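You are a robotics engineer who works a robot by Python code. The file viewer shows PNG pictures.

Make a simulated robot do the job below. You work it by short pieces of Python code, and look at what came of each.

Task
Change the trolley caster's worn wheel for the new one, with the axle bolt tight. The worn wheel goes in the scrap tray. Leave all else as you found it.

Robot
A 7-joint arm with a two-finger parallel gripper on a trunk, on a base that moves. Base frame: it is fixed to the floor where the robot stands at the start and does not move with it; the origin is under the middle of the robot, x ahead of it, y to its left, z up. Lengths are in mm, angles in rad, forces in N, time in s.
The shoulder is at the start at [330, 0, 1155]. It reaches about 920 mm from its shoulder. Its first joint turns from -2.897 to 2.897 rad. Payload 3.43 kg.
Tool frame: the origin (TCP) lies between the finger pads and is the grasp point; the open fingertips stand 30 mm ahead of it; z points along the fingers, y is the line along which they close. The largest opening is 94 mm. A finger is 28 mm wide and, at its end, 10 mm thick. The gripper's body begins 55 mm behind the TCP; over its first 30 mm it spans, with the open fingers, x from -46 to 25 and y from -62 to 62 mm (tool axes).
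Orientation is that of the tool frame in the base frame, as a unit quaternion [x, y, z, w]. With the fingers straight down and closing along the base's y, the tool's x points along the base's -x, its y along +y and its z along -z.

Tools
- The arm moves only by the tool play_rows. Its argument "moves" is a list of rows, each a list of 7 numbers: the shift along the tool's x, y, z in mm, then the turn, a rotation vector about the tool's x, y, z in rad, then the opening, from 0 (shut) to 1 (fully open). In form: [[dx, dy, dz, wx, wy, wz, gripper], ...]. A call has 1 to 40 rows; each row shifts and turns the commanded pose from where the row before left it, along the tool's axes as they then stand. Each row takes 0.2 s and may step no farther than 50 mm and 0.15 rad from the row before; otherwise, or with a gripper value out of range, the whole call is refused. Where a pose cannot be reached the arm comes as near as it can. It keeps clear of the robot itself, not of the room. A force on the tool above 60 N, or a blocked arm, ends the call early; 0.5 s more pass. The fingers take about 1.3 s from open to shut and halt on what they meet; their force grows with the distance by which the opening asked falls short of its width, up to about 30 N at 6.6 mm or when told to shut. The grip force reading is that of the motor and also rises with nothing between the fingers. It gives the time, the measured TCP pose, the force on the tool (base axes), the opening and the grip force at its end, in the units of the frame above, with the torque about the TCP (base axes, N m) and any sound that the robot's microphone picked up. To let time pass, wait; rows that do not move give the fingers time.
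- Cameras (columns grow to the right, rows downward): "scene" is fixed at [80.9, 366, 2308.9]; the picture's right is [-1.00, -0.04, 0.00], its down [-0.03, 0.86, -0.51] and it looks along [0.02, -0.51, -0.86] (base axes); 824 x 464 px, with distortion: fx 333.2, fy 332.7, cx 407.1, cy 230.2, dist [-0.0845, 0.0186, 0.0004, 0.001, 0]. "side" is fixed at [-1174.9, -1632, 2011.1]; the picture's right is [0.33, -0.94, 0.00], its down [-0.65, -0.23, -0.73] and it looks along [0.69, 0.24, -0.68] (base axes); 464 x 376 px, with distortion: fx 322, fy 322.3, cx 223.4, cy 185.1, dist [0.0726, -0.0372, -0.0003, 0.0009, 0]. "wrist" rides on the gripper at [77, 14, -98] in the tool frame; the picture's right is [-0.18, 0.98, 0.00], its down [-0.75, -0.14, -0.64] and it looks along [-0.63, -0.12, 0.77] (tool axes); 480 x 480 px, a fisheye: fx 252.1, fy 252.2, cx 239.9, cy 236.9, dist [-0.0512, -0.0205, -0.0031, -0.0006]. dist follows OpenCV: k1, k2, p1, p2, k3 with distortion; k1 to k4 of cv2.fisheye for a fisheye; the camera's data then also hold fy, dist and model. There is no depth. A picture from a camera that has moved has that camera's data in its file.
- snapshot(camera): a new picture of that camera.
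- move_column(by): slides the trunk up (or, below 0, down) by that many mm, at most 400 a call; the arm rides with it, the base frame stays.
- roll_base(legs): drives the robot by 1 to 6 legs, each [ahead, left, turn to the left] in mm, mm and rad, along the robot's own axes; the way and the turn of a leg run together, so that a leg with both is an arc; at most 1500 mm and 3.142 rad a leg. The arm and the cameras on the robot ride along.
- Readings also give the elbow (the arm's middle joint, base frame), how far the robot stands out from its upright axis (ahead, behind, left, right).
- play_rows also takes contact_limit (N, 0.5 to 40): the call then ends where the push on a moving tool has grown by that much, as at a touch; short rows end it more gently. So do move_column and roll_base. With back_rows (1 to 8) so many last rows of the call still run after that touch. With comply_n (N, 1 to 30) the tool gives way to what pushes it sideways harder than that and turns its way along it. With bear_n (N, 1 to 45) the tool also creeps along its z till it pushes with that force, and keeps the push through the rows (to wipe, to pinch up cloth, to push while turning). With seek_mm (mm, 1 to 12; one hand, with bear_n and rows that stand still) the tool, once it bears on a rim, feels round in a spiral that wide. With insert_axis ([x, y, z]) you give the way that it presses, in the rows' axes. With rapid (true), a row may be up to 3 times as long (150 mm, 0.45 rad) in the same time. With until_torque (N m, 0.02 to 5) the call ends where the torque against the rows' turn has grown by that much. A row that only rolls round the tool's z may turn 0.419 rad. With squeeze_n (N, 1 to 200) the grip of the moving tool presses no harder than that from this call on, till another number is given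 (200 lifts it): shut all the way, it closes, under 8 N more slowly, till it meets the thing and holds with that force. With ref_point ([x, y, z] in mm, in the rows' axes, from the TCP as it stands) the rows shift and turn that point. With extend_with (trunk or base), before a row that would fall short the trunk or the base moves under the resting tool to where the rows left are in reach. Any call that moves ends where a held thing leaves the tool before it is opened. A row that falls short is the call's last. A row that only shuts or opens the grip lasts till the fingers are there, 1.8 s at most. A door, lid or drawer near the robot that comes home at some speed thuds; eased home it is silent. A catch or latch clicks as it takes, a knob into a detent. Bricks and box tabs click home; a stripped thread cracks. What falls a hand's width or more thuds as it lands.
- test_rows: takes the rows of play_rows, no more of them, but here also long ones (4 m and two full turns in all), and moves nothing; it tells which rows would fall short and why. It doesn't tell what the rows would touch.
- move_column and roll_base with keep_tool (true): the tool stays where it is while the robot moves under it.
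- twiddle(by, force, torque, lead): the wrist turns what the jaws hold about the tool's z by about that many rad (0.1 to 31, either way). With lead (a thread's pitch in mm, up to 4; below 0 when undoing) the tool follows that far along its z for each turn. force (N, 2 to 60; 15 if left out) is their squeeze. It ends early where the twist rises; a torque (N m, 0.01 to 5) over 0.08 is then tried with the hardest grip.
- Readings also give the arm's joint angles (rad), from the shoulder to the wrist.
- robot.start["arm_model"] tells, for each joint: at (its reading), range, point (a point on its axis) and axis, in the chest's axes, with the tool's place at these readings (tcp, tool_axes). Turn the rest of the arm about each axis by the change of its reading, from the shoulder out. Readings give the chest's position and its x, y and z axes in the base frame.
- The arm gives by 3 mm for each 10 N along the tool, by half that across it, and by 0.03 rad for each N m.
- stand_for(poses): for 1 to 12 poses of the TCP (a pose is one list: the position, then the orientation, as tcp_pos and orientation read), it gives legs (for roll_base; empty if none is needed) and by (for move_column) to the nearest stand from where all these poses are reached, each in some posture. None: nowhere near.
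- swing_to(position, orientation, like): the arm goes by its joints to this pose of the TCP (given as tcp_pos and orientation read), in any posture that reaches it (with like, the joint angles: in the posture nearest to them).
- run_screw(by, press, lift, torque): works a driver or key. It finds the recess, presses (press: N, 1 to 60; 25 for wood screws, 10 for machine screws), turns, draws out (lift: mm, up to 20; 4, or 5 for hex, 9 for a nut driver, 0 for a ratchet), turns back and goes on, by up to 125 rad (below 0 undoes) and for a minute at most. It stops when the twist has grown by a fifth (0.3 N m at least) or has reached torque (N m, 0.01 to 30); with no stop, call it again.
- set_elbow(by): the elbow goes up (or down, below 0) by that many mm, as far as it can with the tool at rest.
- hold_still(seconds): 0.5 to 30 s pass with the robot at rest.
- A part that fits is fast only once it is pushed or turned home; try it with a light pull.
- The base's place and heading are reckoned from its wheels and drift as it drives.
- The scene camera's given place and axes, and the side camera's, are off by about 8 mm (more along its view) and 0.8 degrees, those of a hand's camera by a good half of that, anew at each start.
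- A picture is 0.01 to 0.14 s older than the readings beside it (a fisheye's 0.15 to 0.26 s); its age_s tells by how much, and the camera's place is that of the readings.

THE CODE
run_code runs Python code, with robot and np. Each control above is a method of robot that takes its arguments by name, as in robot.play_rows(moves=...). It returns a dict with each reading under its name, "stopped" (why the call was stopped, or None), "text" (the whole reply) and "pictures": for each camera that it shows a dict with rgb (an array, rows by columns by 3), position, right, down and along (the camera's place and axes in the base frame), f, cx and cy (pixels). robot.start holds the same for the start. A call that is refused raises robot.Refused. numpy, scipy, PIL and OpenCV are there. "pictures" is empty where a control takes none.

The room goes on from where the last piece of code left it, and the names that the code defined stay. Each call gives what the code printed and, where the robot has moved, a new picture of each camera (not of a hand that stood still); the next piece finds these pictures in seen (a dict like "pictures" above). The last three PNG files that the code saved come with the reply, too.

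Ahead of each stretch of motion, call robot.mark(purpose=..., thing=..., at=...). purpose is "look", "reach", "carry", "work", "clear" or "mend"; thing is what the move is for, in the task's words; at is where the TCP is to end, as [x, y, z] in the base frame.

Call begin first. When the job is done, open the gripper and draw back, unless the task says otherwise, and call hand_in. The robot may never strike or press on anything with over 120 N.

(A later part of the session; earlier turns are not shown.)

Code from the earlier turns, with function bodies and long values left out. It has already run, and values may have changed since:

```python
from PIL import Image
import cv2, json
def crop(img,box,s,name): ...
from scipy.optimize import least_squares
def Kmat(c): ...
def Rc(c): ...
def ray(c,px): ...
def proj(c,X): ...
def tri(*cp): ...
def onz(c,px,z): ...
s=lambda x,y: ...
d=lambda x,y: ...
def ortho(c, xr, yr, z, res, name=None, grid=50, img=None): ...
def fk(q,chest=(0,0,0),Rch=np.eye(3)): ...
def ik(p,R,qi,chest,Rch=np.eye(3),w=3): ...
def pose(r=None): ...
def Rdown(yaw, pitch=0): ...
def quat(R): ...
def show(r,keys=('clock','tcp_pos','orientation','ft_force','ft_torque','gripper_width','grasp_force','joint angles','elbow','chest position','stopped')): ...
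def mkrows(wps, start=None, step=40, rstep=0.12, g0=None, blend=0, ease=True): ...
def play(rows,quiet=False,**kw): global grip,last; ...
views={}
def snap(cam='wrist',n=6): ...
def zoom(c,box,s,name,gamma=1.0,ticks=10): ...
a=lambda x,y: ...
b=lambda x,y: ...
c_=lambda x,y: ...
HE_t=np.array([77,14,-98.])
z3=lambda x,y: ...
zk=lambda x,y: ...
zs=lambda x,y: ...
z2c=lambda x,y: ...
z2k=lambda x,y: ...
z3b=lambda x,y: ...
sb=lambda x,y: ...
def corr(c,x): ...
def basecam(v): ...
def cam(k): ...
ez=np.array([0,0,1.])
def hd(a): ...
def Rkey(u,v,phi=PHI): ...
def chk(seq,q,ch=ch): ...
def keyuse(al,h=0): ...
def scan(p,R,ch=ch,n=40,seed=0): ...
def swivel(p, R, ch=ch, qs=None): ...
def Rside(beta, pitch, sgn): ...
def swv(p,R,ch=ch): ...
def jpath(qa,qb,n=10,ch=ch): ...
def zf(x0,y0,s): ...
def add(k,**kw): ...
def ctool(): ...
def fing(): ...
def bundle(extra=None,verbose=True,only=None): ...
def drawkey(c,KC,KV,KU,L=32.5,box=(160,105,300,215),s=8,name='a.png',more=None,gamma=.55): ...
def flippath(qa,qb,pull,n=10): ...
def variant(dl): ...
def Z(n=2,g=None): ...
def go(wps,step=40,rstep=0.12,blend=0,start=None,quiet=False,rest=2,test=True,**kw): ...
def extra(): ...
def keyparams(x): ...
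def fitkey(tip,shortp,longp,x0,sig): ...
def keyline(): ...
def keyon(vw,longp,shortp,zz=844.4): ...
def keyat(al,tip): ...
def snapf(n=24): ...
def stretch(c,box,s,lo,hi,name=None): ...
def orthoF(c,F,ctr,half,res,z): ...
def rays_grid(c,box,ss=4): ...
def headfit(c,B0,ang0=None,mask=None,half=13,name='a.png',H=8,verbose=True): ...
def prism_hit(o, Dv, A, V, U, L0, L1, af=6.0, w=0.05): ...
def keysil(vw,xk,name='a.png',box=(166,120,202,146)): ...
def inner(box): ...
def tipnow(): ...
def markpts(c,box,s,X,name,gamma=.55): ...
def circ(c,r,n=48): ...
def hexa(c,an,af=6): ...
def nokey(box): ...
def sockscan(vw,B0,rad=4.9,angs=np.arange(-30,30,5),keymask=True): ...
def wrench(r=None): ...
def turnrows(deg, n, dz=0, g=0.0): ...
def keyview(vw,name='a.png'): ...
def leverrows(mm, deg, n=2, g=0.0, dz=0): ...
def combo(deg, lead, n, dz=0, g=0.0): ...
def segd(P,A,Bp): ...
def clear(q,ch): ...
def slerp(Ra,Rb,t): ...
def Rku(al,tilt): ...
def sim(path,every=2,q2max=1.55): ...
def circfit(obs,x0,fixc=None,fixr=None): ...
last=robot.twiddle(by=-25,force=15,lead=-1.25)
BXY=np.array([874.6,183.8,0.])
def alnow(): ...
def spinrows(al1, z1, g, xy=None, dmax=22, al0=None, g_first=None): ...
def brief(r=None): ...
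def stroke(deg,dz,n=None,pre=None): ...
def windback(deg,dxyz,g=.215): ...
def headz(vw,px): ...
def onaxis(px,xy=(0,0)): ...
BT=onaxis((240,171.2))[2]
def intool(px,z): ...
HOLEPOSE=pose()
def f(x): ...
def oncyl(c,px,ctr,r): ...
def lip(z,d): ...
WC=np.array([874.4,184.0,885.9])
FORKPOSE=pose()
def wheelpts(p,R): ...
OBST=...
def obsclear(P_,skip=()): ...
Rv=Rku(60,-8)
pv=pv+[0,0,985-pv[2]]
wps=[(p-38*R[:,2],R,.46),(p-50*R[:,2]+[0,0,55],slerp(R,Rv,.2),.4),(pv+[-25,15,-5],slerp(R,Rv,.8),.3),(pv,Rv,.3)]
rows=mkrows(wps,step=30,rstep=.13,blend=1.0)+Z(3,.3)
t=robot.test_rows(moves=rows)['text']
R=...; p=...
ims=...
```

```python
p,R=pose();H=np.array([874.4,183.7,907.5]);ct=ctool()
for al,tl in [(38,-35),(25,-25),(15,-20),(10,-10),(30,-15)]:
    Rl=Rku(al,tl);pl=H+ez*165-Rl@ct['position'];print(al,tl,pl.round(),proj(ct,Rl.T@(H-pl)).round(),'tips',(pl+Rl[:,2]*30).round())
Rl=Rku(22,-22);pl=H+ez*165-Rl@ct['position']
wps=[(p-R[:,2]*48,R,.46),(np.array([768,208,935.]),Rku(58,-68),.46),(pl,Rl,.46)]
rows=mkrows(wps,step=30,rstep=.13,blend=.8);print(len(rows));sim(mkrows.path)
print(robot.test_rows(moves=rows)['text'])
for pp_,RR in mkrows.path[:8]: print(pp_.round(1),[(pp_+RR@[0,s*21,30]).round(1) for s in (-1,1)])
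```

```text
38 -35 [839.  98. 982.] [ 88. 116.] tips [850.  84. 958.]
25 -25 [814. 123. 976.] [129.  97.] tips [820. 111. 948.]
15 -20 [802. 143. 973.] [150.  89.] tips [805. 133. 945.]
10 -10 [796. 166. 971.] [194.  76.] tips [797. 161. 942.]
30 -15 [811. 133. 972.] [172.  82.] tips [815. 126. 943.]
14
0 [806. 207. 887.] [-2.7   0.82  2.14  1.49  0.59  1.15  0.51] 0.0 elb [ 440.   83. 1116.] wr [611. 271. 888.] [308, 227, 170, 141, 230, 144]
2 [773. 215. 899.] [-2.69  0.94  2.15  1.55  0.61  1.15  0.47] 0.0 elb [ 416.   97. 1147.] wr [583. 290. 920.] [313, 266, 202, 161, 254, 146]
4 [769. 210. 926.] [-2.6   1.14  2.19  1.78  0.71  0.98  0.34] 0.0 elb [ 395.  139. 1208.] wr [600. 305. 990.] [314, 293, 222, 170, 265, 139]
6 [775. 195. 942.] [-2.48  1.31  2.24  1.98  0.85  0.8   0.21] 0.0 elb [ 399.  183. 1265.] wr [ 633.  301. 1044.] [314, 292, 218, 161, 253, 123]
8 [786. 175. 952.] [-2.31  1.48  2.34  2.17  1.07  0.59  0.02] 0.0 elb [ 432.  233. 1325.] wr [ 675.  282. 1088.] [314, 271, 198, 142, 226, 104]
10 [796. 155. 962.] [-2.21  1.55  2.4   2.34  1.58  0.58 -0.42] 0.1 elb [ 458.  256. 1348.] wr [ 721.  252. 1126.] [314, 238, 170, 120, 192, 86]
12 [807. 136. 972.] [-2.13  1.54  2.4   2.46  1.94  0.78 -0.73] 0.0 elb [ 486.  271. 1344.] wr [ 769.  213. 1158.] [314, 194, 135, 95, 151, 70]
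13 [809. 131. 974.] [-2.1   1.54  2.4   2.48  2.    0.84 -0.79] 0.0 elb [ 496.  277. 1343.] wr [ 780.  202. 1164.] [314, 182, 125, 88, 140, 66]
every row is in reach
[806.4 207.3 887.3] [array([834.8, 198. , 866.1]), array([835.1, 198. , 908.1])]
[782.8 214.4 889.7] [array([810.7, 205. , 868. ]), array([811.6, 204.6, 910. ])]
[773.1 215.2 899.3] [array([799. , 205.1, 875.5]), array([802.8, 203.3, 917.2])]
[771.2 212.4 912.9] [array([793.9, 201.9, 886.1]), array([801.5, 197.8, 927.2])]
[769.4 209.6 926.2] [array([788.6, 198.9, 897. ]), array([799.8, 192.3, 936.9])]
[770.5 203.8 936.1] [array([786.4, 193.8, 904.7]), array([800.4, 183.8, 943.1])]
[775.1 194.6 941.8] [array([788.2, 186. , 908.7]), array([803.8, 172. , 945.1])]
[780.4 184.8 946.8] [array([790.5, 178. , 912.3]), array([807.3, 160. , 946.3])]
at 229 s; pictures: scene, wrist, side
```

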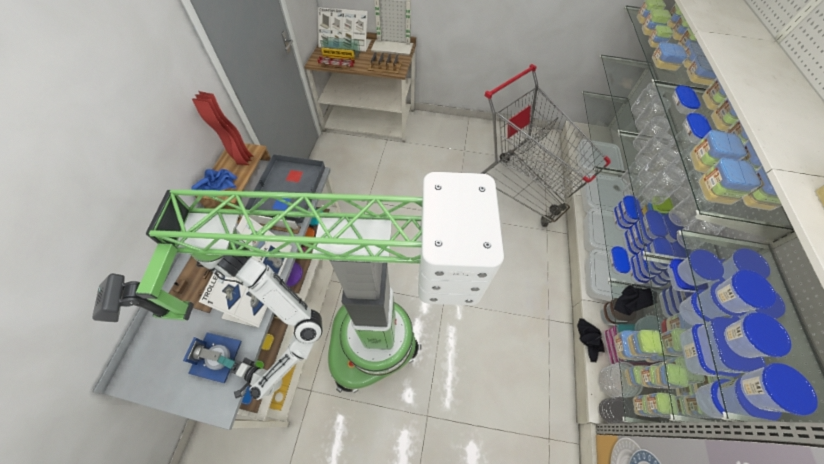

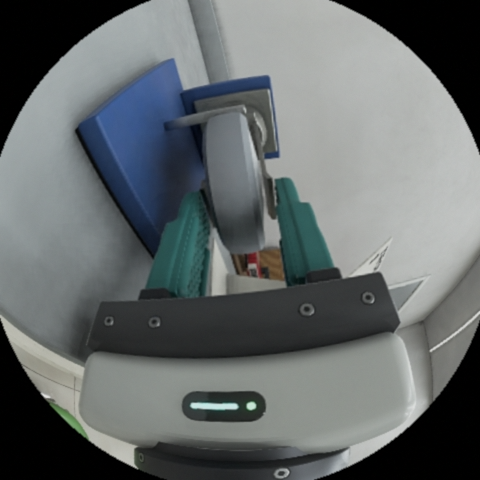

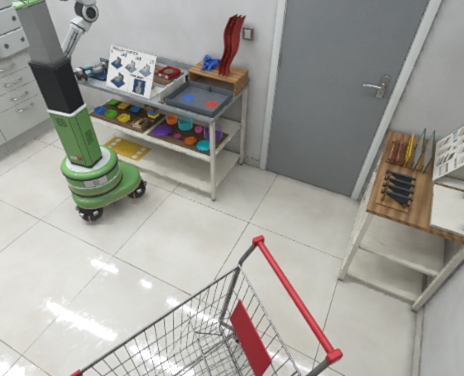

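```python
Rl=Rku(5,-14);pl=H+ez*170-Rl@ct['position'];print(pl,proj(ct,Rl.T@(H-pl)))
wps=[(p-R[:,2]*48,R,.46),(np.array([766,211,930.]),Rku(58,-68),.46),(np.array([775,192,960.]),Rku(28,-40),.40),(pl,Rl,.34)]
rows=mkrows(wps,step=30,rstep=.135,blend=.8);print(len(rows));P1=list(mkrows.path)
print(robot.test_rows(moves=rows)['text'])
wps2=[(np.array([900,180,1005.]),Rku(5,-10),.34),(np.array([1050,160,1008.]),Rku(12,-5),.34),(np.array([1160,-80,990.]),Rku(40,0),.34),(HOLEPOSE[0]+ez*40,Rku(50,0),.34)]
r2=mkrows(wps2,start=(pl,Rl),step=40,blend=1.5);sim(P1+list(mkrows.path))
```

```text
[795.325 166.165 976.642] [176.639  80.344]
16
every row is in reach
0 [807. 207. 887.] [-2.7   0.82  2.14  1.49  0.59  1.15  0.51] 0.0 elb [ 440.   83. 1116.] wr [612. 271. 888.] [308, 227, 170, 141, 230, 144]
2 [773. 216. 898.] [-2.69  0.94  2.14  1.55  0.61  1.15  0.48] 0.0 elb [ 416.   98. 1146.] wr [583. 291. 919.] [313, 266, 202, 162, 255, 146]
4 [768. 212. 923.] [-2.59  1.14  2.18  1.76  0.71  0.99  0.34] 0.0 elb [ 396.  141. 1207.] wr [599. 308. 988.] [314, 296, 224, 172, 267, 141]
6 [768. 206. 938.] [-2.47  1.29  2.21  1.91  0.84  0.89  0.24] 0.0 elb [ 404.  186. 1259.] wr [ 630.  319. 1039.] [314, 306, 231, 174, 265, 134]
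8 [772. 199. 949.] [-2.33  1.43  2.25  2.04  0.99  0.81  0.13] 0.0 elb [ 430.  227. 1308.] wr [ 670.  319. 1081.] [314, 301, 227, 170, 253, 127]
10 [776. 191. 960.] [-2.2   1.55  2.3   2.17  1.2   0.76 -0.03] 0.0 elb [ 464.  260. 1351.] wr [ 714.  306. 1118.] [314, 283, 214, 161, 231, 121]
12 [784. 180. 968.] [-2.18  1.55  2.3   2.32  1.6   0.84 -0.28] 0.0 elb [ 472.  265. 1351.] wr [ 751.  272. 1148.] [314, 247, 187, 144, 195, 114]
14 [793. 169. 975.] [-2.11  1.55  2.33  2.44  1.92  0.97 -0.47] 0.0 elb [ 493.  276. 1349.] wr [ 784.  228. 1171.] [314, 203, 154, 124, 153, 108]
16 [814. 169. 982.] [-2.04  1.54  2.3   2.45  1.97  1.03 -0.54] 0.0 elb [ 517.  286. 1346.] wr [ 810.  216. 1181.] [314, 185, 140, 116, 143, 108]
18 [ 891.  176. 1000.] [-1.85  1.52  2.16  2.37  1.9   1.1  -0.66] 0.0 elb [ 589.  308. 1342.] wr [ 888.  212. 1201.] [314, 173, 126, 115, 153, 127]
20 [ 969.  171. 1006.] [-1.64  1.48  2.06  2.24  1.86  1.16 -0.79] 0.0 elb [ 666.  313. 1333.] wr [ 966.  198. 1210.] [312, 173, 127, 125, 173, 150]
22 [1039.  148. 1007.] [-1.45  1.44  2.    2.11  1.85  1.21 -0.95] 0.0 elb [ 739.  303. 1320.] wr [1035.  166. 1211.] [290, 179, 138, 140, 200, 166]
24 [1082.   89. 1003.] [-1.27  1.39  1.96  2.07  1.9   1.27 -1.22] 0.0 elb [ 800.  280. 1302.] wr [1079.  101. 1207.] [262, 164, 134, 140, 208, 167]
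26 [1116.   17.  997.] [-1.08  1.33  1.92  2.01  1.94  1.33 -1.51] 0.0 elb [ 860.  242. 1282.] wr [1113.   24. 1202.] [224, 149, 147, 155, 223, 183]
28 [1149.  -54.  989.] [-0.87  1.28  1.87  1.89  1.95  1.38 -1.75] 0.0 elb [ 915.  190. 1266.] wr [1148.  -52. 1194.] [182, 141, 186, 196, 258, 225]
30 [1184. -114.  959.] [-0.66  1.21  1.83  1.69  1.96  1.37 -1.93] 0.0 elb [ 953.  128. 1244.] wr [1184. -114. 1164.] [136, 124, 228, 241, 299, 275]
31 [1194. -127.  947.] [-0.61  1.19  1.82  1.62  1.97  1.35 -1.97] 0.0 elb [ 960.  110. 1237.] wr [1194. -127. 1152.] [124, 118, 239, 252, 310, 289]
at 229 s; pictures: scene, wrist, side
```

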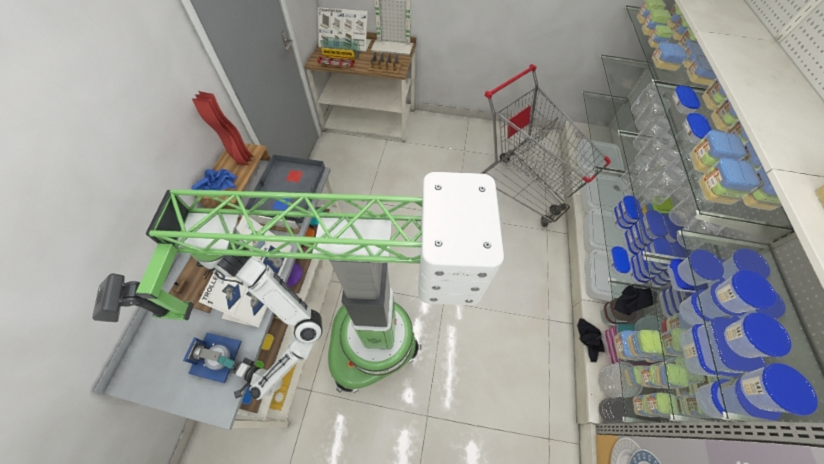

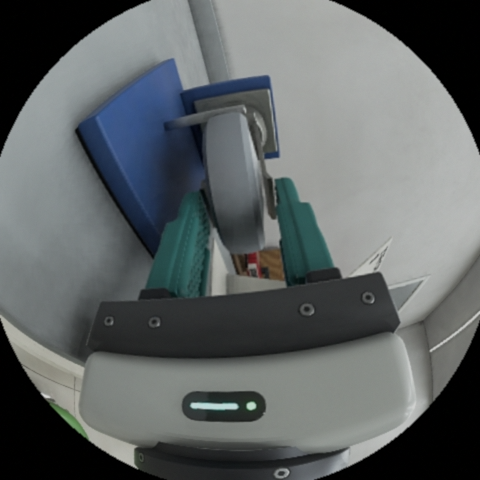

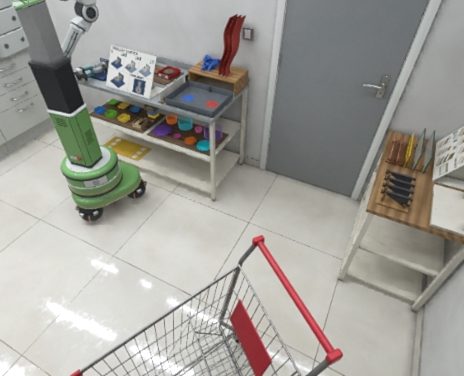

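```python
robot.mark(purpose='clear',thing='new wheel',at=[float(x) for x in pl.round()])
p,R=pose();p1=p-R[:,2]*22
r0=[[0,0,-4,0,0,0,.46],[0,0,-8,0,0,0,.46],[0,0,-10,0,0,0,.46]]
wps=[(p-R[:,2]*52,R,.46),(np.array([766,211,930.]),Rku(58,-68),.46),(np.array([775,192,960.]),Rku(28,-40),.46),(pl,Rl,.46)]
rows=r0+mkrows(wps,start=(p1,R),step=30,rstep=.135,blend=.8)+Z(3,.46)
print(robot.test_rows(moves=rows)['text'])
play(rows,quiet=True);brief()
views['w46']=snapf(24);c=cam('w46');uv=proj(c,H);print(uv,c['position'])
box=(int(uv[0])-25,int(uv[1])-25,int(uv[0])+25,int(uv[1])+25)
zoom(c,box,16,'a.png',gamma=.6,ticks=5)
box2=(int(uv[0])-90,max(0,int(uv[1])-80),int(uv[0])+90,int(uv[1])+100)
markpts(c,box2,5,[(circ([874.4,183.7,897],50),(255,0,0))],'b.png',gamma=.8)
```

```text
every row is in reach
t 233.5 tcp [795.0, 166.2, 976.8] al 5 F [-0.33, 0.3, 0.4] T [0.02, 0.01, -0.02] w 43.0 g 0.0 q [-2.06  1.58  2.37  2.47  2.01  0.97 -0.54] elb z 1358.5  []
[175.755  79.563] [ 873.809  182.331 1077.613]
at 233 s; pictures: scene, wrist, side, a.png, b.png
```

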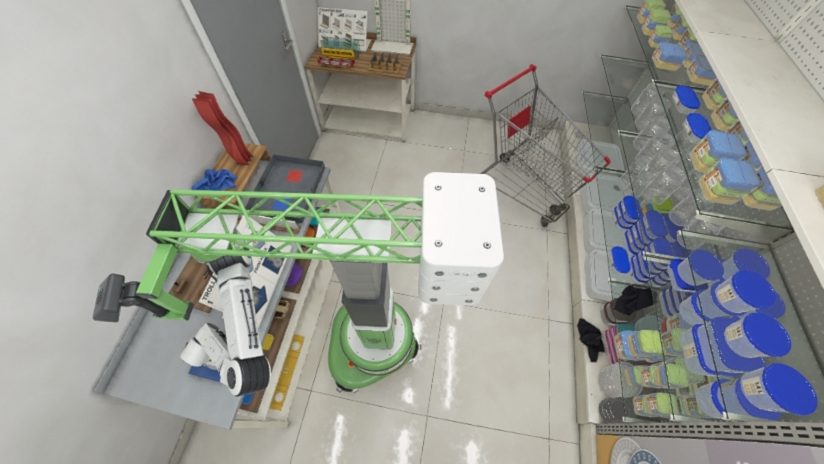

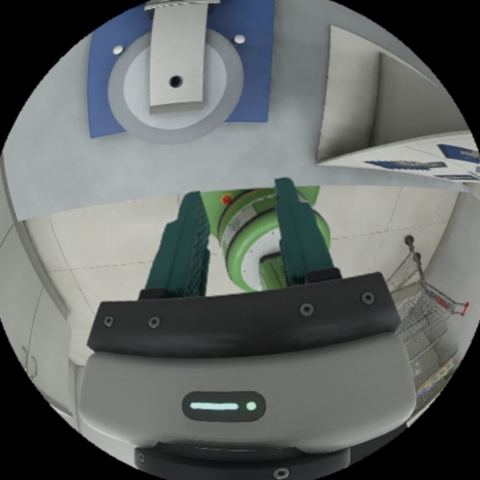

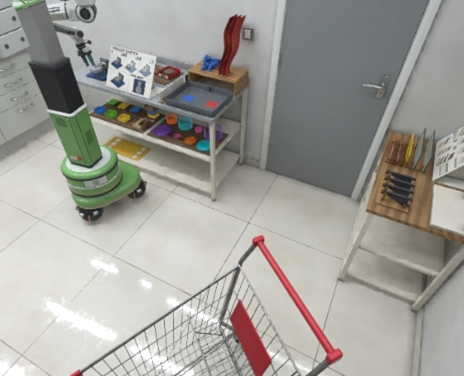

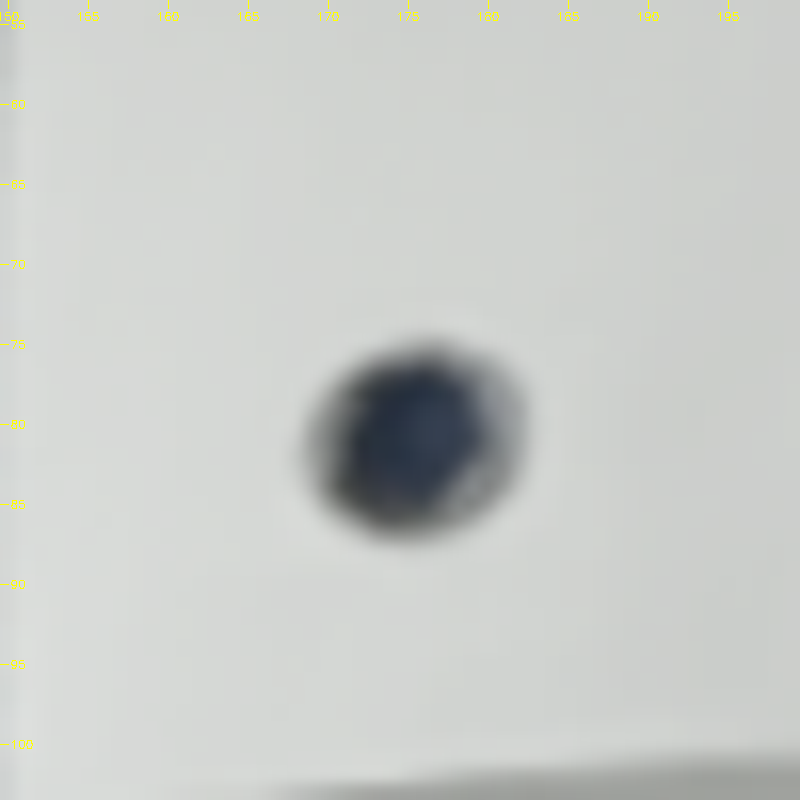

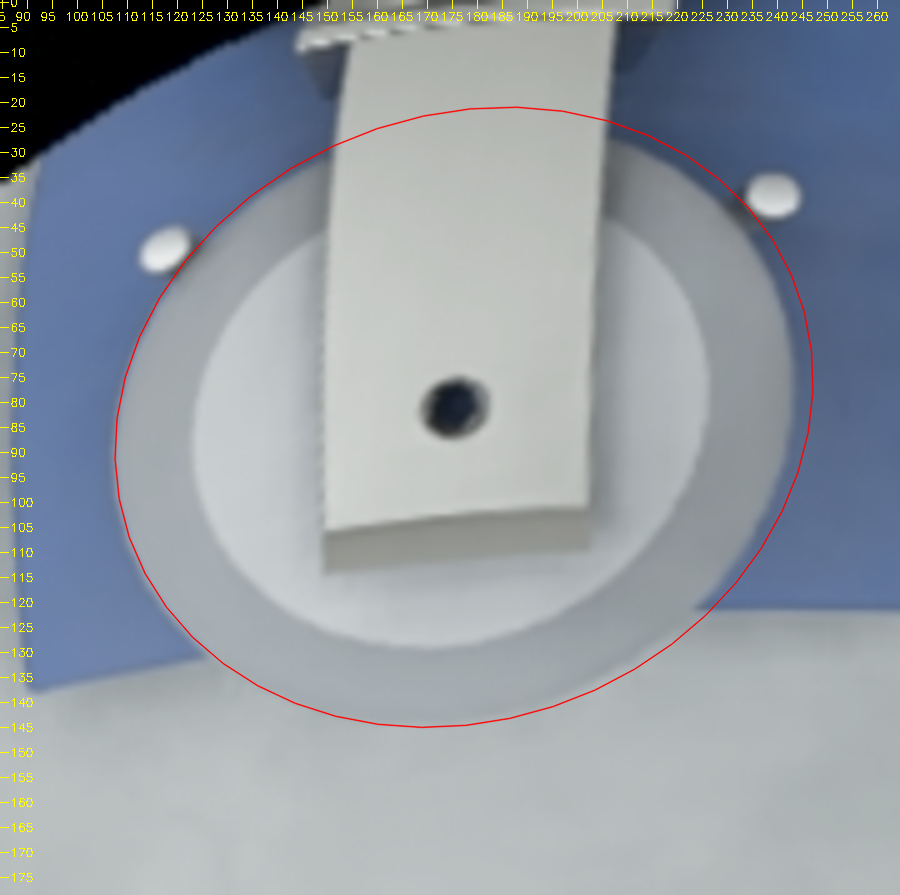

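```python
from scipy.ndimage import map_coordinates
c=cam('w46');I=c['F'].mean(2)
def edgefit(c,I,C0,z,r0,angs,w=3,sign=0):
    pts=[]
    for a in angs:
        rr=np.linspace(r0-w,r0+w,61);X=np.array([[C0[0],C0[1],z]])+rr[:,None]*hd(a)[None];uv=proj(c,X)
        v=map_coordinates(I,uv[:,::-1].T,order=3);g=np.gradient(v);g=np.abs(g) if sign==0 else sign*g
        pts.append(X[np.argmax(g)][:2])
    pts=np.array(pts);r=least_squares(lambda x:np.linalg.norm(pts-x[:2],axis=1)-x[2],[C0[0],C0[1],r0],loss='soft_l1',f_scale=.2);return r.x,np.std(r.fun)
angs=np.r_[np.arange(35,140,5),np.arange(160,190,5),np.arange(215,310,5)]
print('hub',edgefit(c,I,[873.5,183.7],902,37,angs,3,-1))
Bc=c['F'][...,2]-c['F'][...,0]
print('rim',edgefit(c,Bc,[873.5,183.7],897,49,np.r_[np.arange(70,120,5),np.arange(235,285,5),np.arange(20,35,3),np.arange(315,325,3)],3,1))
print('hole',edgefit(c,I,[873.5,183.7],907.5,4.7,np.arange(0,360,10),.8,1))
print(onz(c,(175.6,81.1),907.5),onz(c,(175,81),870))
uv=proj(c,H);box=(int(uv[0])-12,int(uv[1])-10,int(uv[0])+12,int(uv[1])+14)
zoom(c,box,36,'a.png',gamma=.8,ticks=5);
```

```text
hub (array([873.572, 185.189,  35.412]), np.float64(0.10260269198766016))
rim (array([873.63 , 185.213,  48.698]), np.float64(0.08985474801797355))
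hole (array([873.267, 183.89 ,   4.459]), np.float64(0.11005088435577685))
[873.304 183.943 907.5  ] [873.395 184.755 870.   ]
at 233 s; pictures: a.png
```

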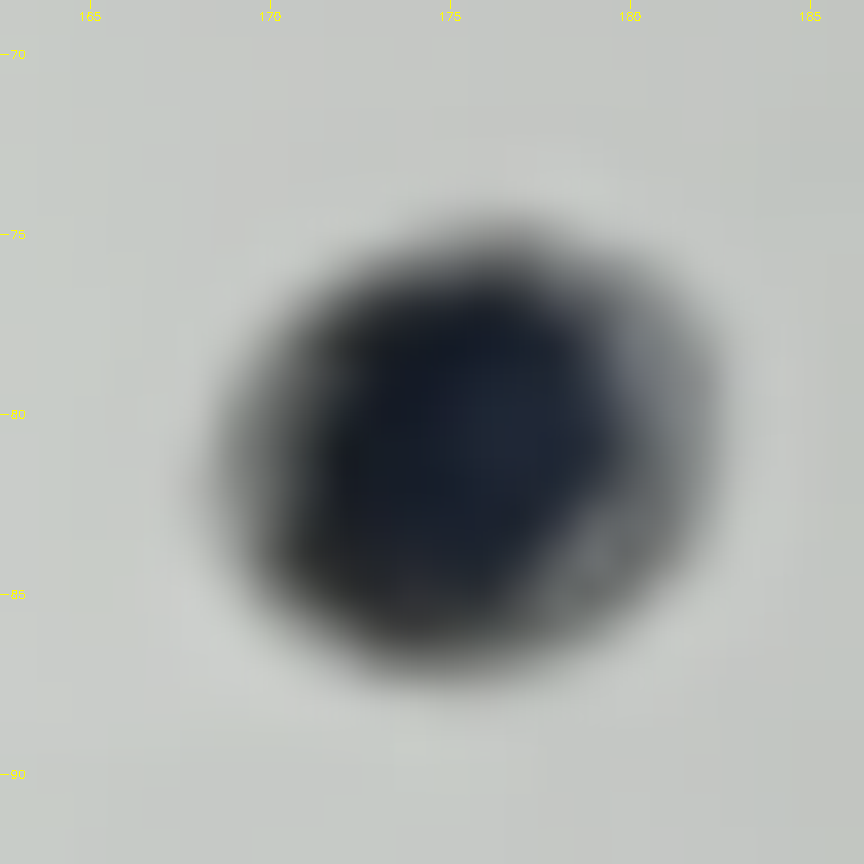

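```python
robot.mark(purpose='reach',thing='axle bolt',at=[1193.7,-127.4,906.9])
Rh=Rku(50,0)
wps2=[(np.array([900,178,1000.]),Rku(6,-10),.28),(np.array([1050,155,1002.]),Rku(14,-5),.28),(np.array([1165,-85,985.]),Rku(42,0),.28),(HOLEPOSE[0]+ez*52,Rh,.28),(HOLEPOSE[0]+ez*22,Rh,.28)]
rows=mkrows(wps2,step=42,blend=1.2,g0=.28);sim(mkrows.path,3)
pe=mkrows.path[-1]
rows+=[[0,0,10,0,0,0,.28],[0,0,8,0,0,0,.28],[0,0,4,0,0,0,.28]]+Z(3,.28)
t=robot.test_rows(moves=rows)['text'];print(t)
if t.startswith('every'):
    play(rows,quiet=True);brief()
    views['w47']=snapf(12);zoom(views['w47'],(180,130,310,260),7,'a.png',gamma=.7)
```

```text
0 [815. 168. 981.] [-2.03  1.55  2.31  2.45  1.99  1.01 -0.56] 0.0 elb [ 520.  288. 1350.] wr [ 810.  214. 1181.] [314, 184, 139, 115, 142, 108]
3 [ 935.  172. 1000.] [-1.73  1.5   2.12  2.3   1.89  1.11 -0.76] 0.0 elb [ 634.  313. 1338.] wr [ 931.  203. 1203.] [314, 167, 121, 117, 159, 140]
6 [1046.  141. 1001.] [-1.42  1.43  2.01  2.1   1.87  1.2  -1.01] 0.0 elb [ 749.  300. 1317.] wr [1042.  159. 1205.] [286, 174, 136, 140, 202, 167]
9 [1106.   39.  994.] [-1.14  1.34  1.95  2.03  1.94  1.3  -1.45] 0.0 elb [ 842.  255. 1286.] wr [1102.   48. 1199.] [235, 149, 138, 147, 216, 176]
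12 [1159.  -70.  983.] [-0.81  1.27  1.86  1.85  1.95  1.38 -1.82] 0.0 elb [ 927.  174. 1262.] wr [1158.  -69. 1188.] [171, 139, 198, 209, 270, 239]
15 [1194. -127.  929.] [-0.6   1.18  1.85  1.58  1.98  1.32 -1.96] 0.0 elb [ 960.  105. 1231.] wr [1194. -127. 1134.] [116, 110, 239, 253, 312, 294]
every row is in reach
t 237.9 tcp [1194.5, -125.9, 907.7] al 50 F [0.17, -0.21, -0.06] T [0.01, 0.0, -0.01] w 26.9 g 0.1 q [-0.58  1.15  1.87  1.54  2.    1.28 -1.95] elb z 1222.3  []
at 238 s; pictures: scene, wrist, side, a.png
```

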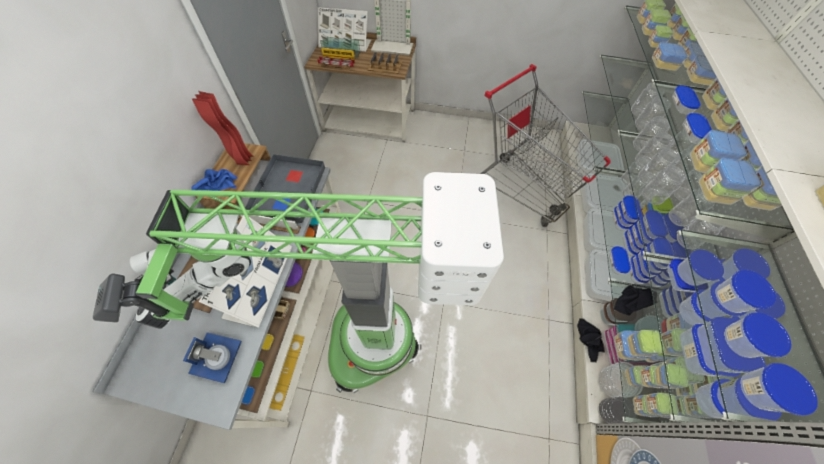

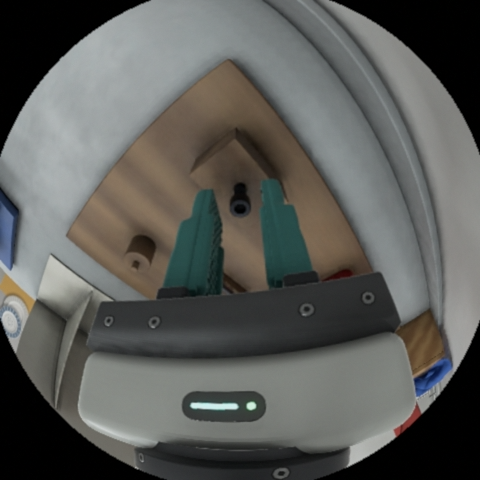

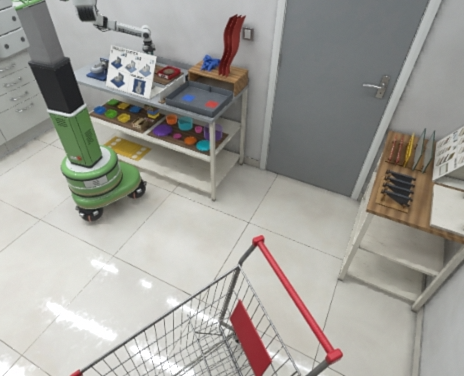

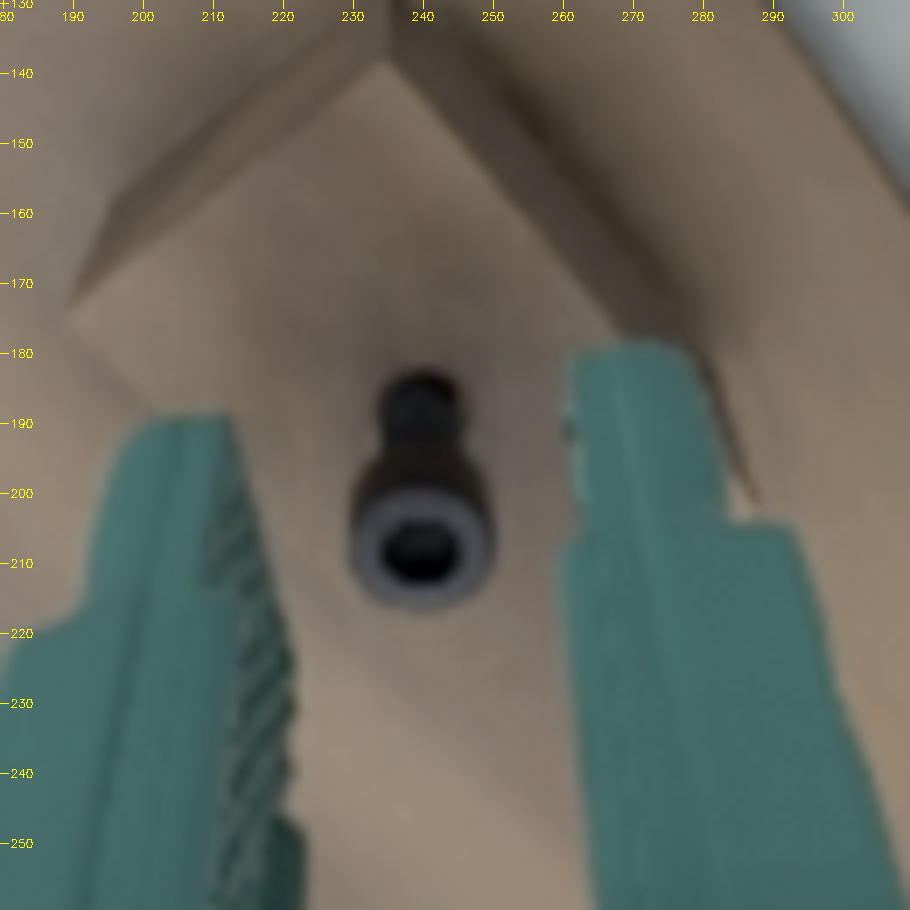

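```python
p,R=pose()
for zt in (22.8,23.6,24.5): print(zt,intool((239.5,208),zt))
print('hole',intool((239.6,188),p[2]-858.7))
for k in ['w31','w32','w33','w34','w35']:
    pp_,RR=views[k]['tool'];print(k,pp_,RR[:,0].round(2))
ims=[cv2.putText(zoom(views[k],(215,155,265,225),7,None,gamma=.6,ticks=10),k,(55,60),0,.7,(255,255,0),2) for k in ['w32','w33','w34','w35','w47']]
Image.fromarray(np.hstack(ims)).save('a.png')
```

```text
22.8 [ 0.463 -0.397 22.8  ]
23.6 [-0.055 -0.492 23.6  ]
24.5 [-0.638 -0.598 24.5  ]
hole [-0.546 -0.536 49.   ]
w31 [874.3 183.4 947.8] [-0.5   0.86  0.  ]
w32 [ 874.7  183.4 1005.7] [-0.5   0.87  0.  ]
w33 [1194.2 -125.9  945.5] [0.64 0.76 0.  ]
w34 [1193.7 -127.4  906.9] [0.64 0.76 0.  ]
w35 [1193.  -126.   933.2] [ 0.64  0.76 -0.  ]
at 238 s; pictures: a.png
```

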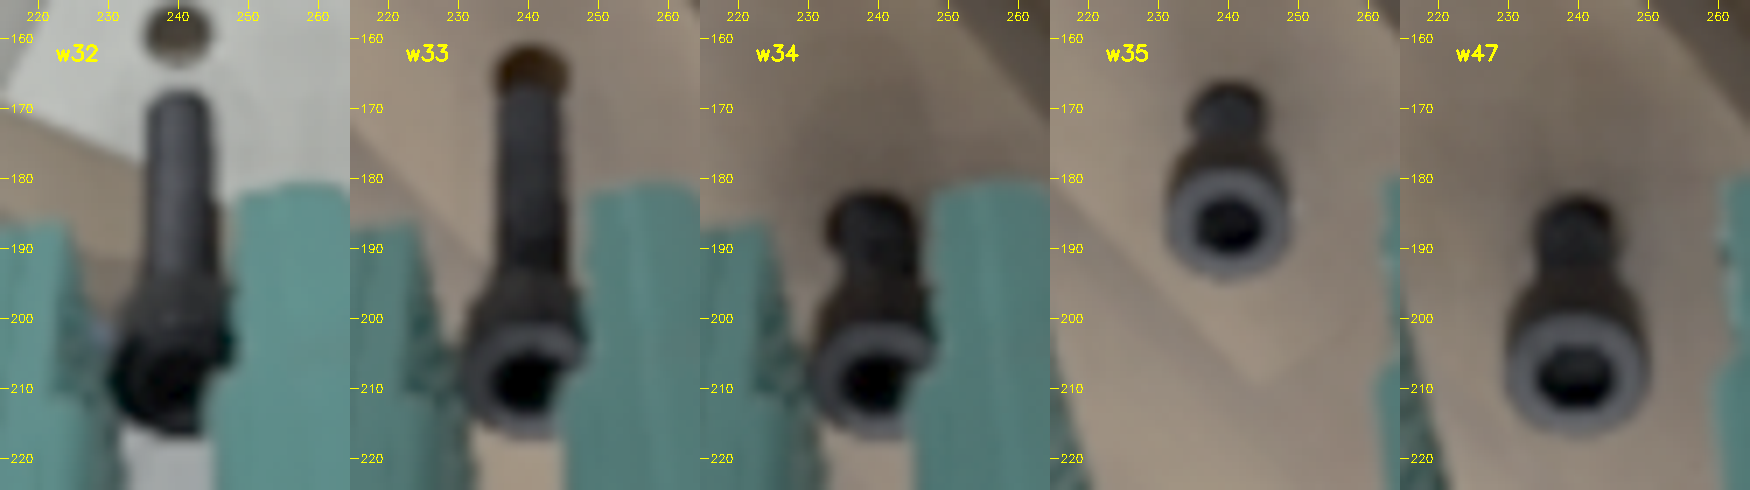

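```python
play([[0,-0.3,0.7,0,0,0,.28],[0,0,0,0,0,0,0.0]]+Z(1,0.0),quiet=True,squeeze_n=20);brief()
if 11<last['gripper_width']<14:
    p,R=pose();Rf=Rku(120,0);PA=np.array([874.6,183.8,990.])
    robot.mark(purpose='carry',thing='axle bolt',at=[874.6,183.8,944.])
    wps=[(p+ez*70,R,0),(np.array([1160,-70,1018.]),Rku(50,0),0),(np.array([1050,160,1028.]),Rku(60,0),0),(np.array([940,190,1028.]),Rku(85,0),0),(PA+ez*28,Rku(112,0),0),(PA,Rf,0)]
    r0=[[0,0,-6,0,0,0,0],[0,0,-12,0,0,0,0],[0,0,-18,0,0,0,0]]
    rows=r0+mkrows(wps,start=(p-R[:,2]*36,R),step=30,rstep=.12,blend=1.0);sim(mkrows.path,3)
    print(len(rows),robot.test_rows(moves=rows)['text'])
    tips=np.array([a+b[:,2]*BT for a,b in mkrows.path]);print(obsclear(tips,skip=('newwheel','bolt')));print(tips.round())
```

```text
t 239.4 tcp [1194.5, -127.5, 906.2] al 50 F [-0.23, 0.02, 0.97] T [-0.01, 0.04, 0.0] w 12.6 g 16.1 q [-0.58  1.15  1.87  1.53  2.    1.28 -1.95] elb z 1220.2  []
0 [1194. -127.  957.] [-0.62  1.22  1.82  1.64  1.95  1.36 -1.98] 0.0 elb [ 963.  113. 1245.] wr [1194. -127. 1162.] [131, 126, 240, 253, 310, 287]
3 [1165.  -78. 1010.] [-0.79  1.29  1.81  1.86  1.91  1.43 -2.  ] 0.0 elb [ 935.  171. 1273.] wr [1165.  -78. 1215.] [176, 154, 210, 217, 275, 243]
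6 [1128.   -3. 1021.] [-1.02  1.32  1.84  2.01  1.91  1.44 -1.97] 0.0 elb [ 879.  228. 1283.] wr [1128.   -3. 1226.] [214, 160, 167, 169, 232, 194]
9 [1091.   75. 1024.] [-1.23  1.35  1.88  2.09  1.91  1.42 -1.9 ] 0.0 elb [ 815.  271. 1292.] wr [1091.   75. 1229.] [250, 169, 142, 142, 212, 167]
12 [1051.  150. 1028.] [-1.43  1.39  1.9   2.12  1.91  1.39 -1.81] 0.0 elb [ 747.  297. 1302.] wr [1051.  150. 1233.] [281, 187, 147, 146, 219, 171]
15 [ 974.  181. 1028.] [-1.67  1.38  1.95  2.28  1.97  1.42 -2.03] 0.0 elb [ 660.  307. 1298.] wr [ 974.  181. 1233.] [304, 176, 130, 127, 201, 152]
18 [ 911.  187. 1024.] [-1.86  1.34  2.01  2.4   2.05  1.46 -2.31] 0.0 elb [ 590.  296. 1283.] wr [ 911.  187. 1229.] [313, 167, 121, 120, 193, 144]
21 [ 875.  184. 1002.] [-1.99  1.27  2.1   2.44  2.17  1.49 -2.59] 0.0 elb [ 547.  275. 1254.] wr [ 875.  184. 1207.] [313, 153, 113, 114, 188, 135]
22 [875. 184. 990.] [-2.    1.24  2.12  2.42  2.2   1.49 -2.64] 0.0 elb [ 546.  271. 1244.] wr [ 875.  184. 1195.] [313, 147, 110, 113, 186, 135]
26 every row is in reach
{'upright': 22, 'fork': 0, 'card': 168}
[[1195. -128.  882.]
 [1189. -118.  904.]
 [1178. -100.  922.]
 [1165.  -78.  935.]
 [1153.  -54.  943.]
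 [1140.  -29.  945.]
 [1128.   -3.  946.]
 [1115.   23.  947.]
 [1103.   49.  948.]
 [1091.   75.  950.]
 [1078.  101.  951.]
 [1066.  127.  952.]
 [1051.  150.  953.]
 [1029.  165.  953.]
 [1001.  173.  953.]
 [ 974.  181.  953.]
 [ 948.  187.  953.]
 [ 928.  189.  951.]
 [ 911.  187.  949.]
 [ 895.  186.  946.]
 [ 882.  184.  941.]
 [ 875.  184.  927.]
 [ 875.  184.  915.]]
at 239 s; pictures: scene, wrist, side
```

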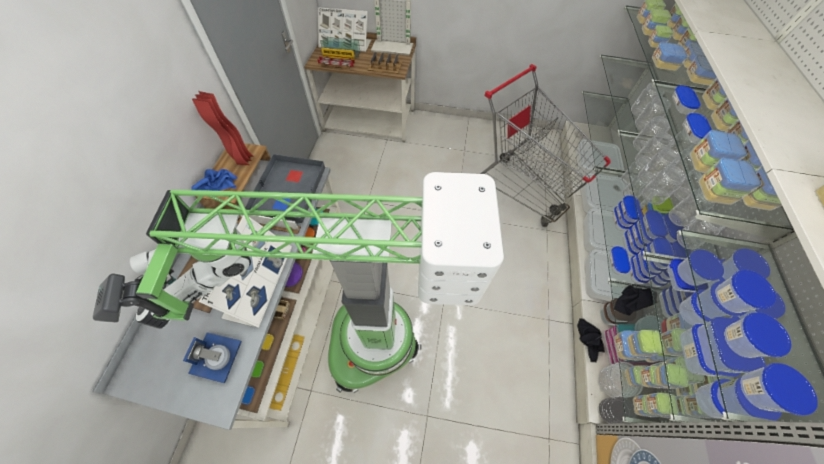

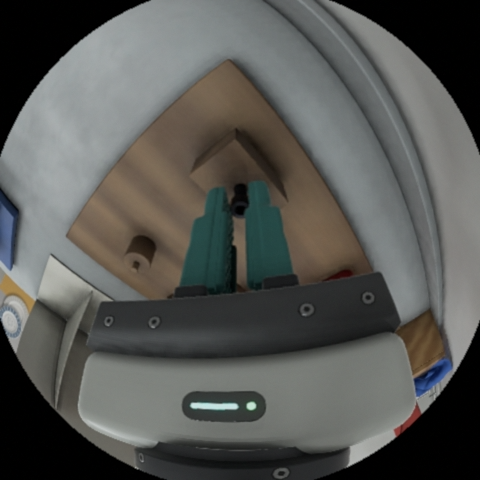

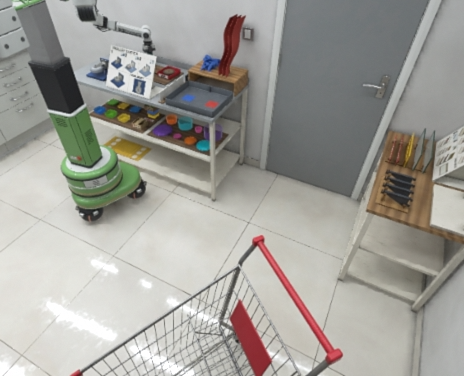

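```python
play(rows+Z(3,0.0),quiet=True);brief()
views['w48']=snapf(20);p,R=pose();print(R.round(3))
ims=[cv2.putText(zoom(views[k],(215,145,265,225),10,None,gamma=.6,ticks=5),k,(55,60),0,.7,(255,255,0),2) for k in ['w32','w48']]
Image.fromarray(np.hstack(ims)).save('a.png')
```

```text
t 245.3 tcp [877.8, 185.0, 989.0] al 120 F [-0.25, 0.49, -0.57] T [0.0, -0.02, 0.02] w 12.6 g 15.0 q [-1.99  1.24  2.12  2.41  2.2   1.49 -2.62] elb z 1245.6  []
[[-0.494  0.87  -0.003]
 [ 0.87   0.494 -0.001]
 [ 0.001 -0.003 -1.   ]]
at 245 s; pictures: scene, wrist, side, a.png
```

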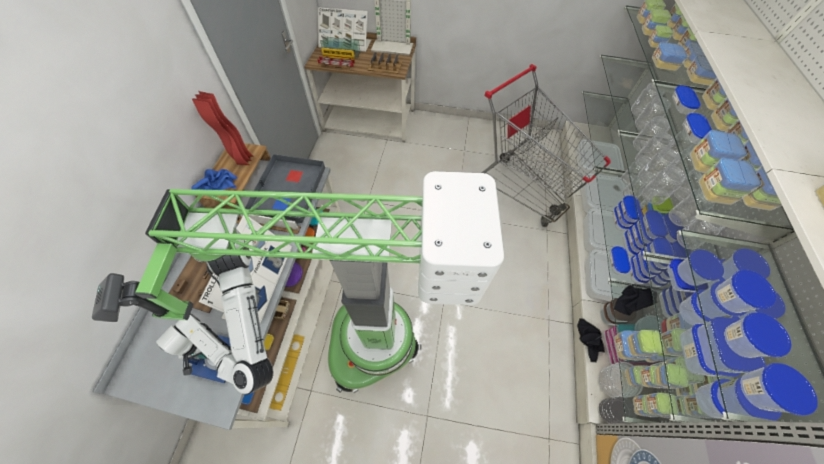

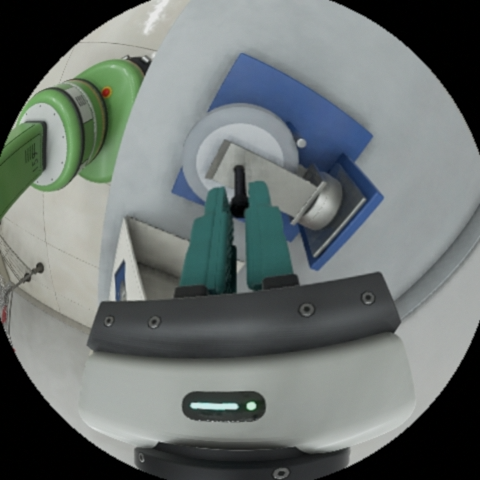

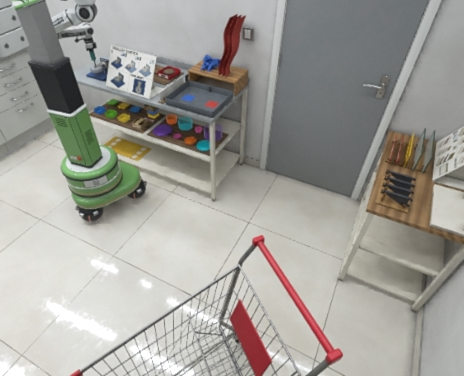

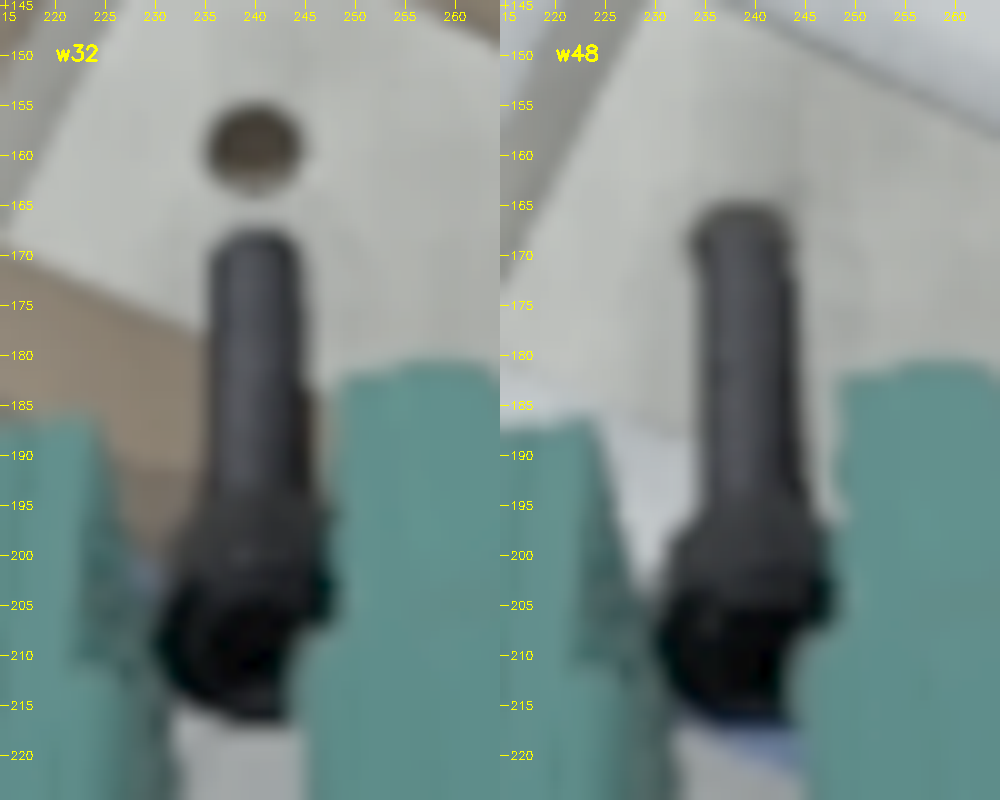

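```python
p,R=pose()
print('hole by px',intool((238.5,169.2),p[2]-907.5),'-> world',p+R@intool((238.5,169.2),p[2]-907.5))
print('hole by model',R.T@(H-p),proj(ctool(),R.T@(H-p)))
p2,R2=views['w32']['tool'];h2=intool((240,159.4),p2[2]-907.5);print('w32 hole',h2,p2+R2@h2)
print('tip w32',intool((240.1,171.3),74.8))
a=views['w48']['F'].mean(2)
np.set_printoptions(linewidth=200)
print(np.arange(231,247));
for y in range(162,178): print(y,a[y,231:247].round().astype(int))
b=views['w32'];b=b['F'].mean(2) if 'F' in b else b['rgb'].mean(2)
for y in range(164,174): print(y,b[y,231:247].round().astype(int))
zoom(views['w48'],(227,158,251,182),36,'a.png',gamma=.6,ticks=5);
```

```text
hole by px [-1.11  -1.537 81.5  ] -> world [876.789 183.218 907.504]
hole by model [ 0.489 -3.376 81.51 ] [235.828 167.782]
w32 hole [ 0.329 -0.067 98.2  ] [874.307 183.75  907.501]
tip w32 [-0.088 -0.082 74.8  ]
[231 232 233 234 235 236 237 238 239 240 241 242 243 244 245 246]
162 [154 153 148 142 140 140 137 132 128 126 124 119 115 114 119 125]
163 [151 148 144 138 136 135 130 126 123 121 118 113 109 108 113 121]
164 [145 144 142 136 129 122 112 107 105 105 103 102 102 104 112 121]
165 [144 143 140 125 103  82  68  63  62  62  66  77  90 101 113 122]
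166 [144 141 132 103  73  51  41  38  36  36  40  52  72  96 115 126]
167 [143 134 115  78  49  40  39  38  37  34  34  39  58  88 114 127]
168 [140 125  96  57  36  38  40  40  37  34  32  33  48  78 110 126]
169 [137 122  89  48  27  34  41  41  37  32  27  26  37  69 108 127]
170 [137 124  96  55  31  33  41  41  37  32  26  24  38  73 111 129]
171 [137 128 106  67  38  34  41  42  38  33  27  25  38  73 112 130]
172 [137 133 118  79  45  34  41  43  39  34  29  25  32  63 107 131]
173 [138 136 127  88  51  36  41  43  40  35  30  25  22  48 100 130]
174 [136 137 129  90  52  36  41  43  39  35  30  25  19  44  98 128]
175 [135 136 129  90  52  35  41  42  39  34  29  24  18  43  96 126]
176 [135 136 130  91  52  35  40  42  38  33  28  23  18  42  94 124]
177 [136 137 130  91  52  34  39  42  38  33  29  23  17  41  93 123]
164 [152 150 149 150 147 138 125 108  92  84  92 106 123 138 139 139]
165 [149 146 145 147 147 144 140 132 127 126 126 130 136 140 137 136]
166 [148 145 145 146 146 144 140 133 129 129 128 130 134 138 137 136]
167 [146 143 142 144 144 138 125 108  98  95  94  97 108 128 134 136]
168 [142 139 139 141 137 122  95  69  54  48  44  45  66 102 123 134]
169 [141 138 139 138 120  91  60  43  38  33  27  21  29  62 105 131]
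170 [140 139 140 135 102  59  37  39  41  37  31  24  18  41  91 124]
171 [140 138 139 133  93  43  31  40  42  38  32  26  19  35  80 116]
172 [138 136 136 131  91  40  30  41  43  39  33  27  20  32  73 111]
173 [136 133 135 130  90  41  32  42  45  40  33  27  21  31  71 110]
at 245 s; pictures: a.png
```

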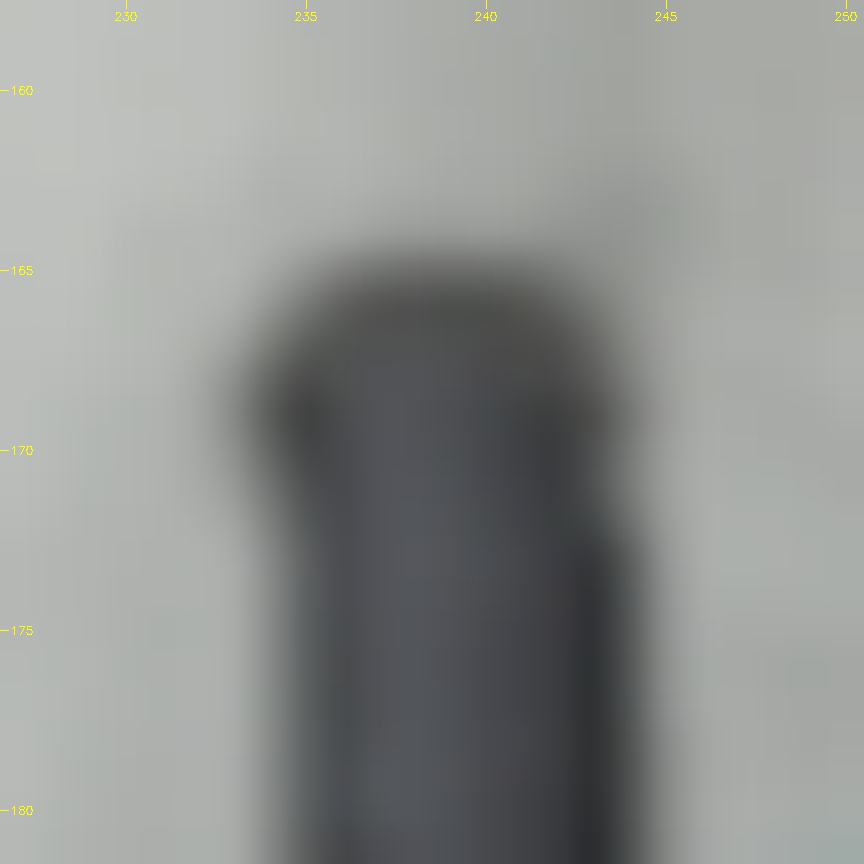

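```python
rows=[[-0.4,-0.5,4,0,0,0,0]]+[[0,0,4,0,0,0,0]]*3+[[0,0,5,0,0,0,0]]*4+[[0,0,3,0,0,0,0]]*2+[[0,0,2,0,0,0,0]]*3
play(rows,quiet=True,contact_limit=4);brief();print(last['text'][:400])
views['w49']=snapf(12);zoom(views['w49'],(205,155,275,235),11,'a.png',gamma=.6,ticks=5);
```

```text
t 248.5 tcp [875.1, 186.1, 943.6] al 120 F [-0.8, 0.8, 1.3] T [0.01, -0.03, 0.03] w 12.6 g 16.0 q [-1.99  1.18  2.22  2.32  2.3   1.43 -2.6 ] elb z 1221.0 stopped in row 13: the force on the tool changed by as much as was asked; the commanded pose now lies on the row's line, as far along as the tool got []
clock: 248.5
tcp_pos: [875.1, 186.1, 943.6]
orientation: [0.503, 0.864, -0.001, -0.002]
ft_force: [-0.8, 0.8, 1.3]
ft_torque: [0.01, -0.03, 0.03]
gripper_width: 12.6
grasp_force: 16.0
joint angles: [-1.99, 1.178, 2.217, 2.32, 2.299, 1.426, -2.599]
elbow: [550.4, 264.4, 1221.0]
joints allow a turn about the tool's z of: [2.094, -1.047]
trunk travel left (down, up): [-580.0, 30.0]
robot x, y, headin
at 249 s; pictures: scene, wrist, side, a.png
```

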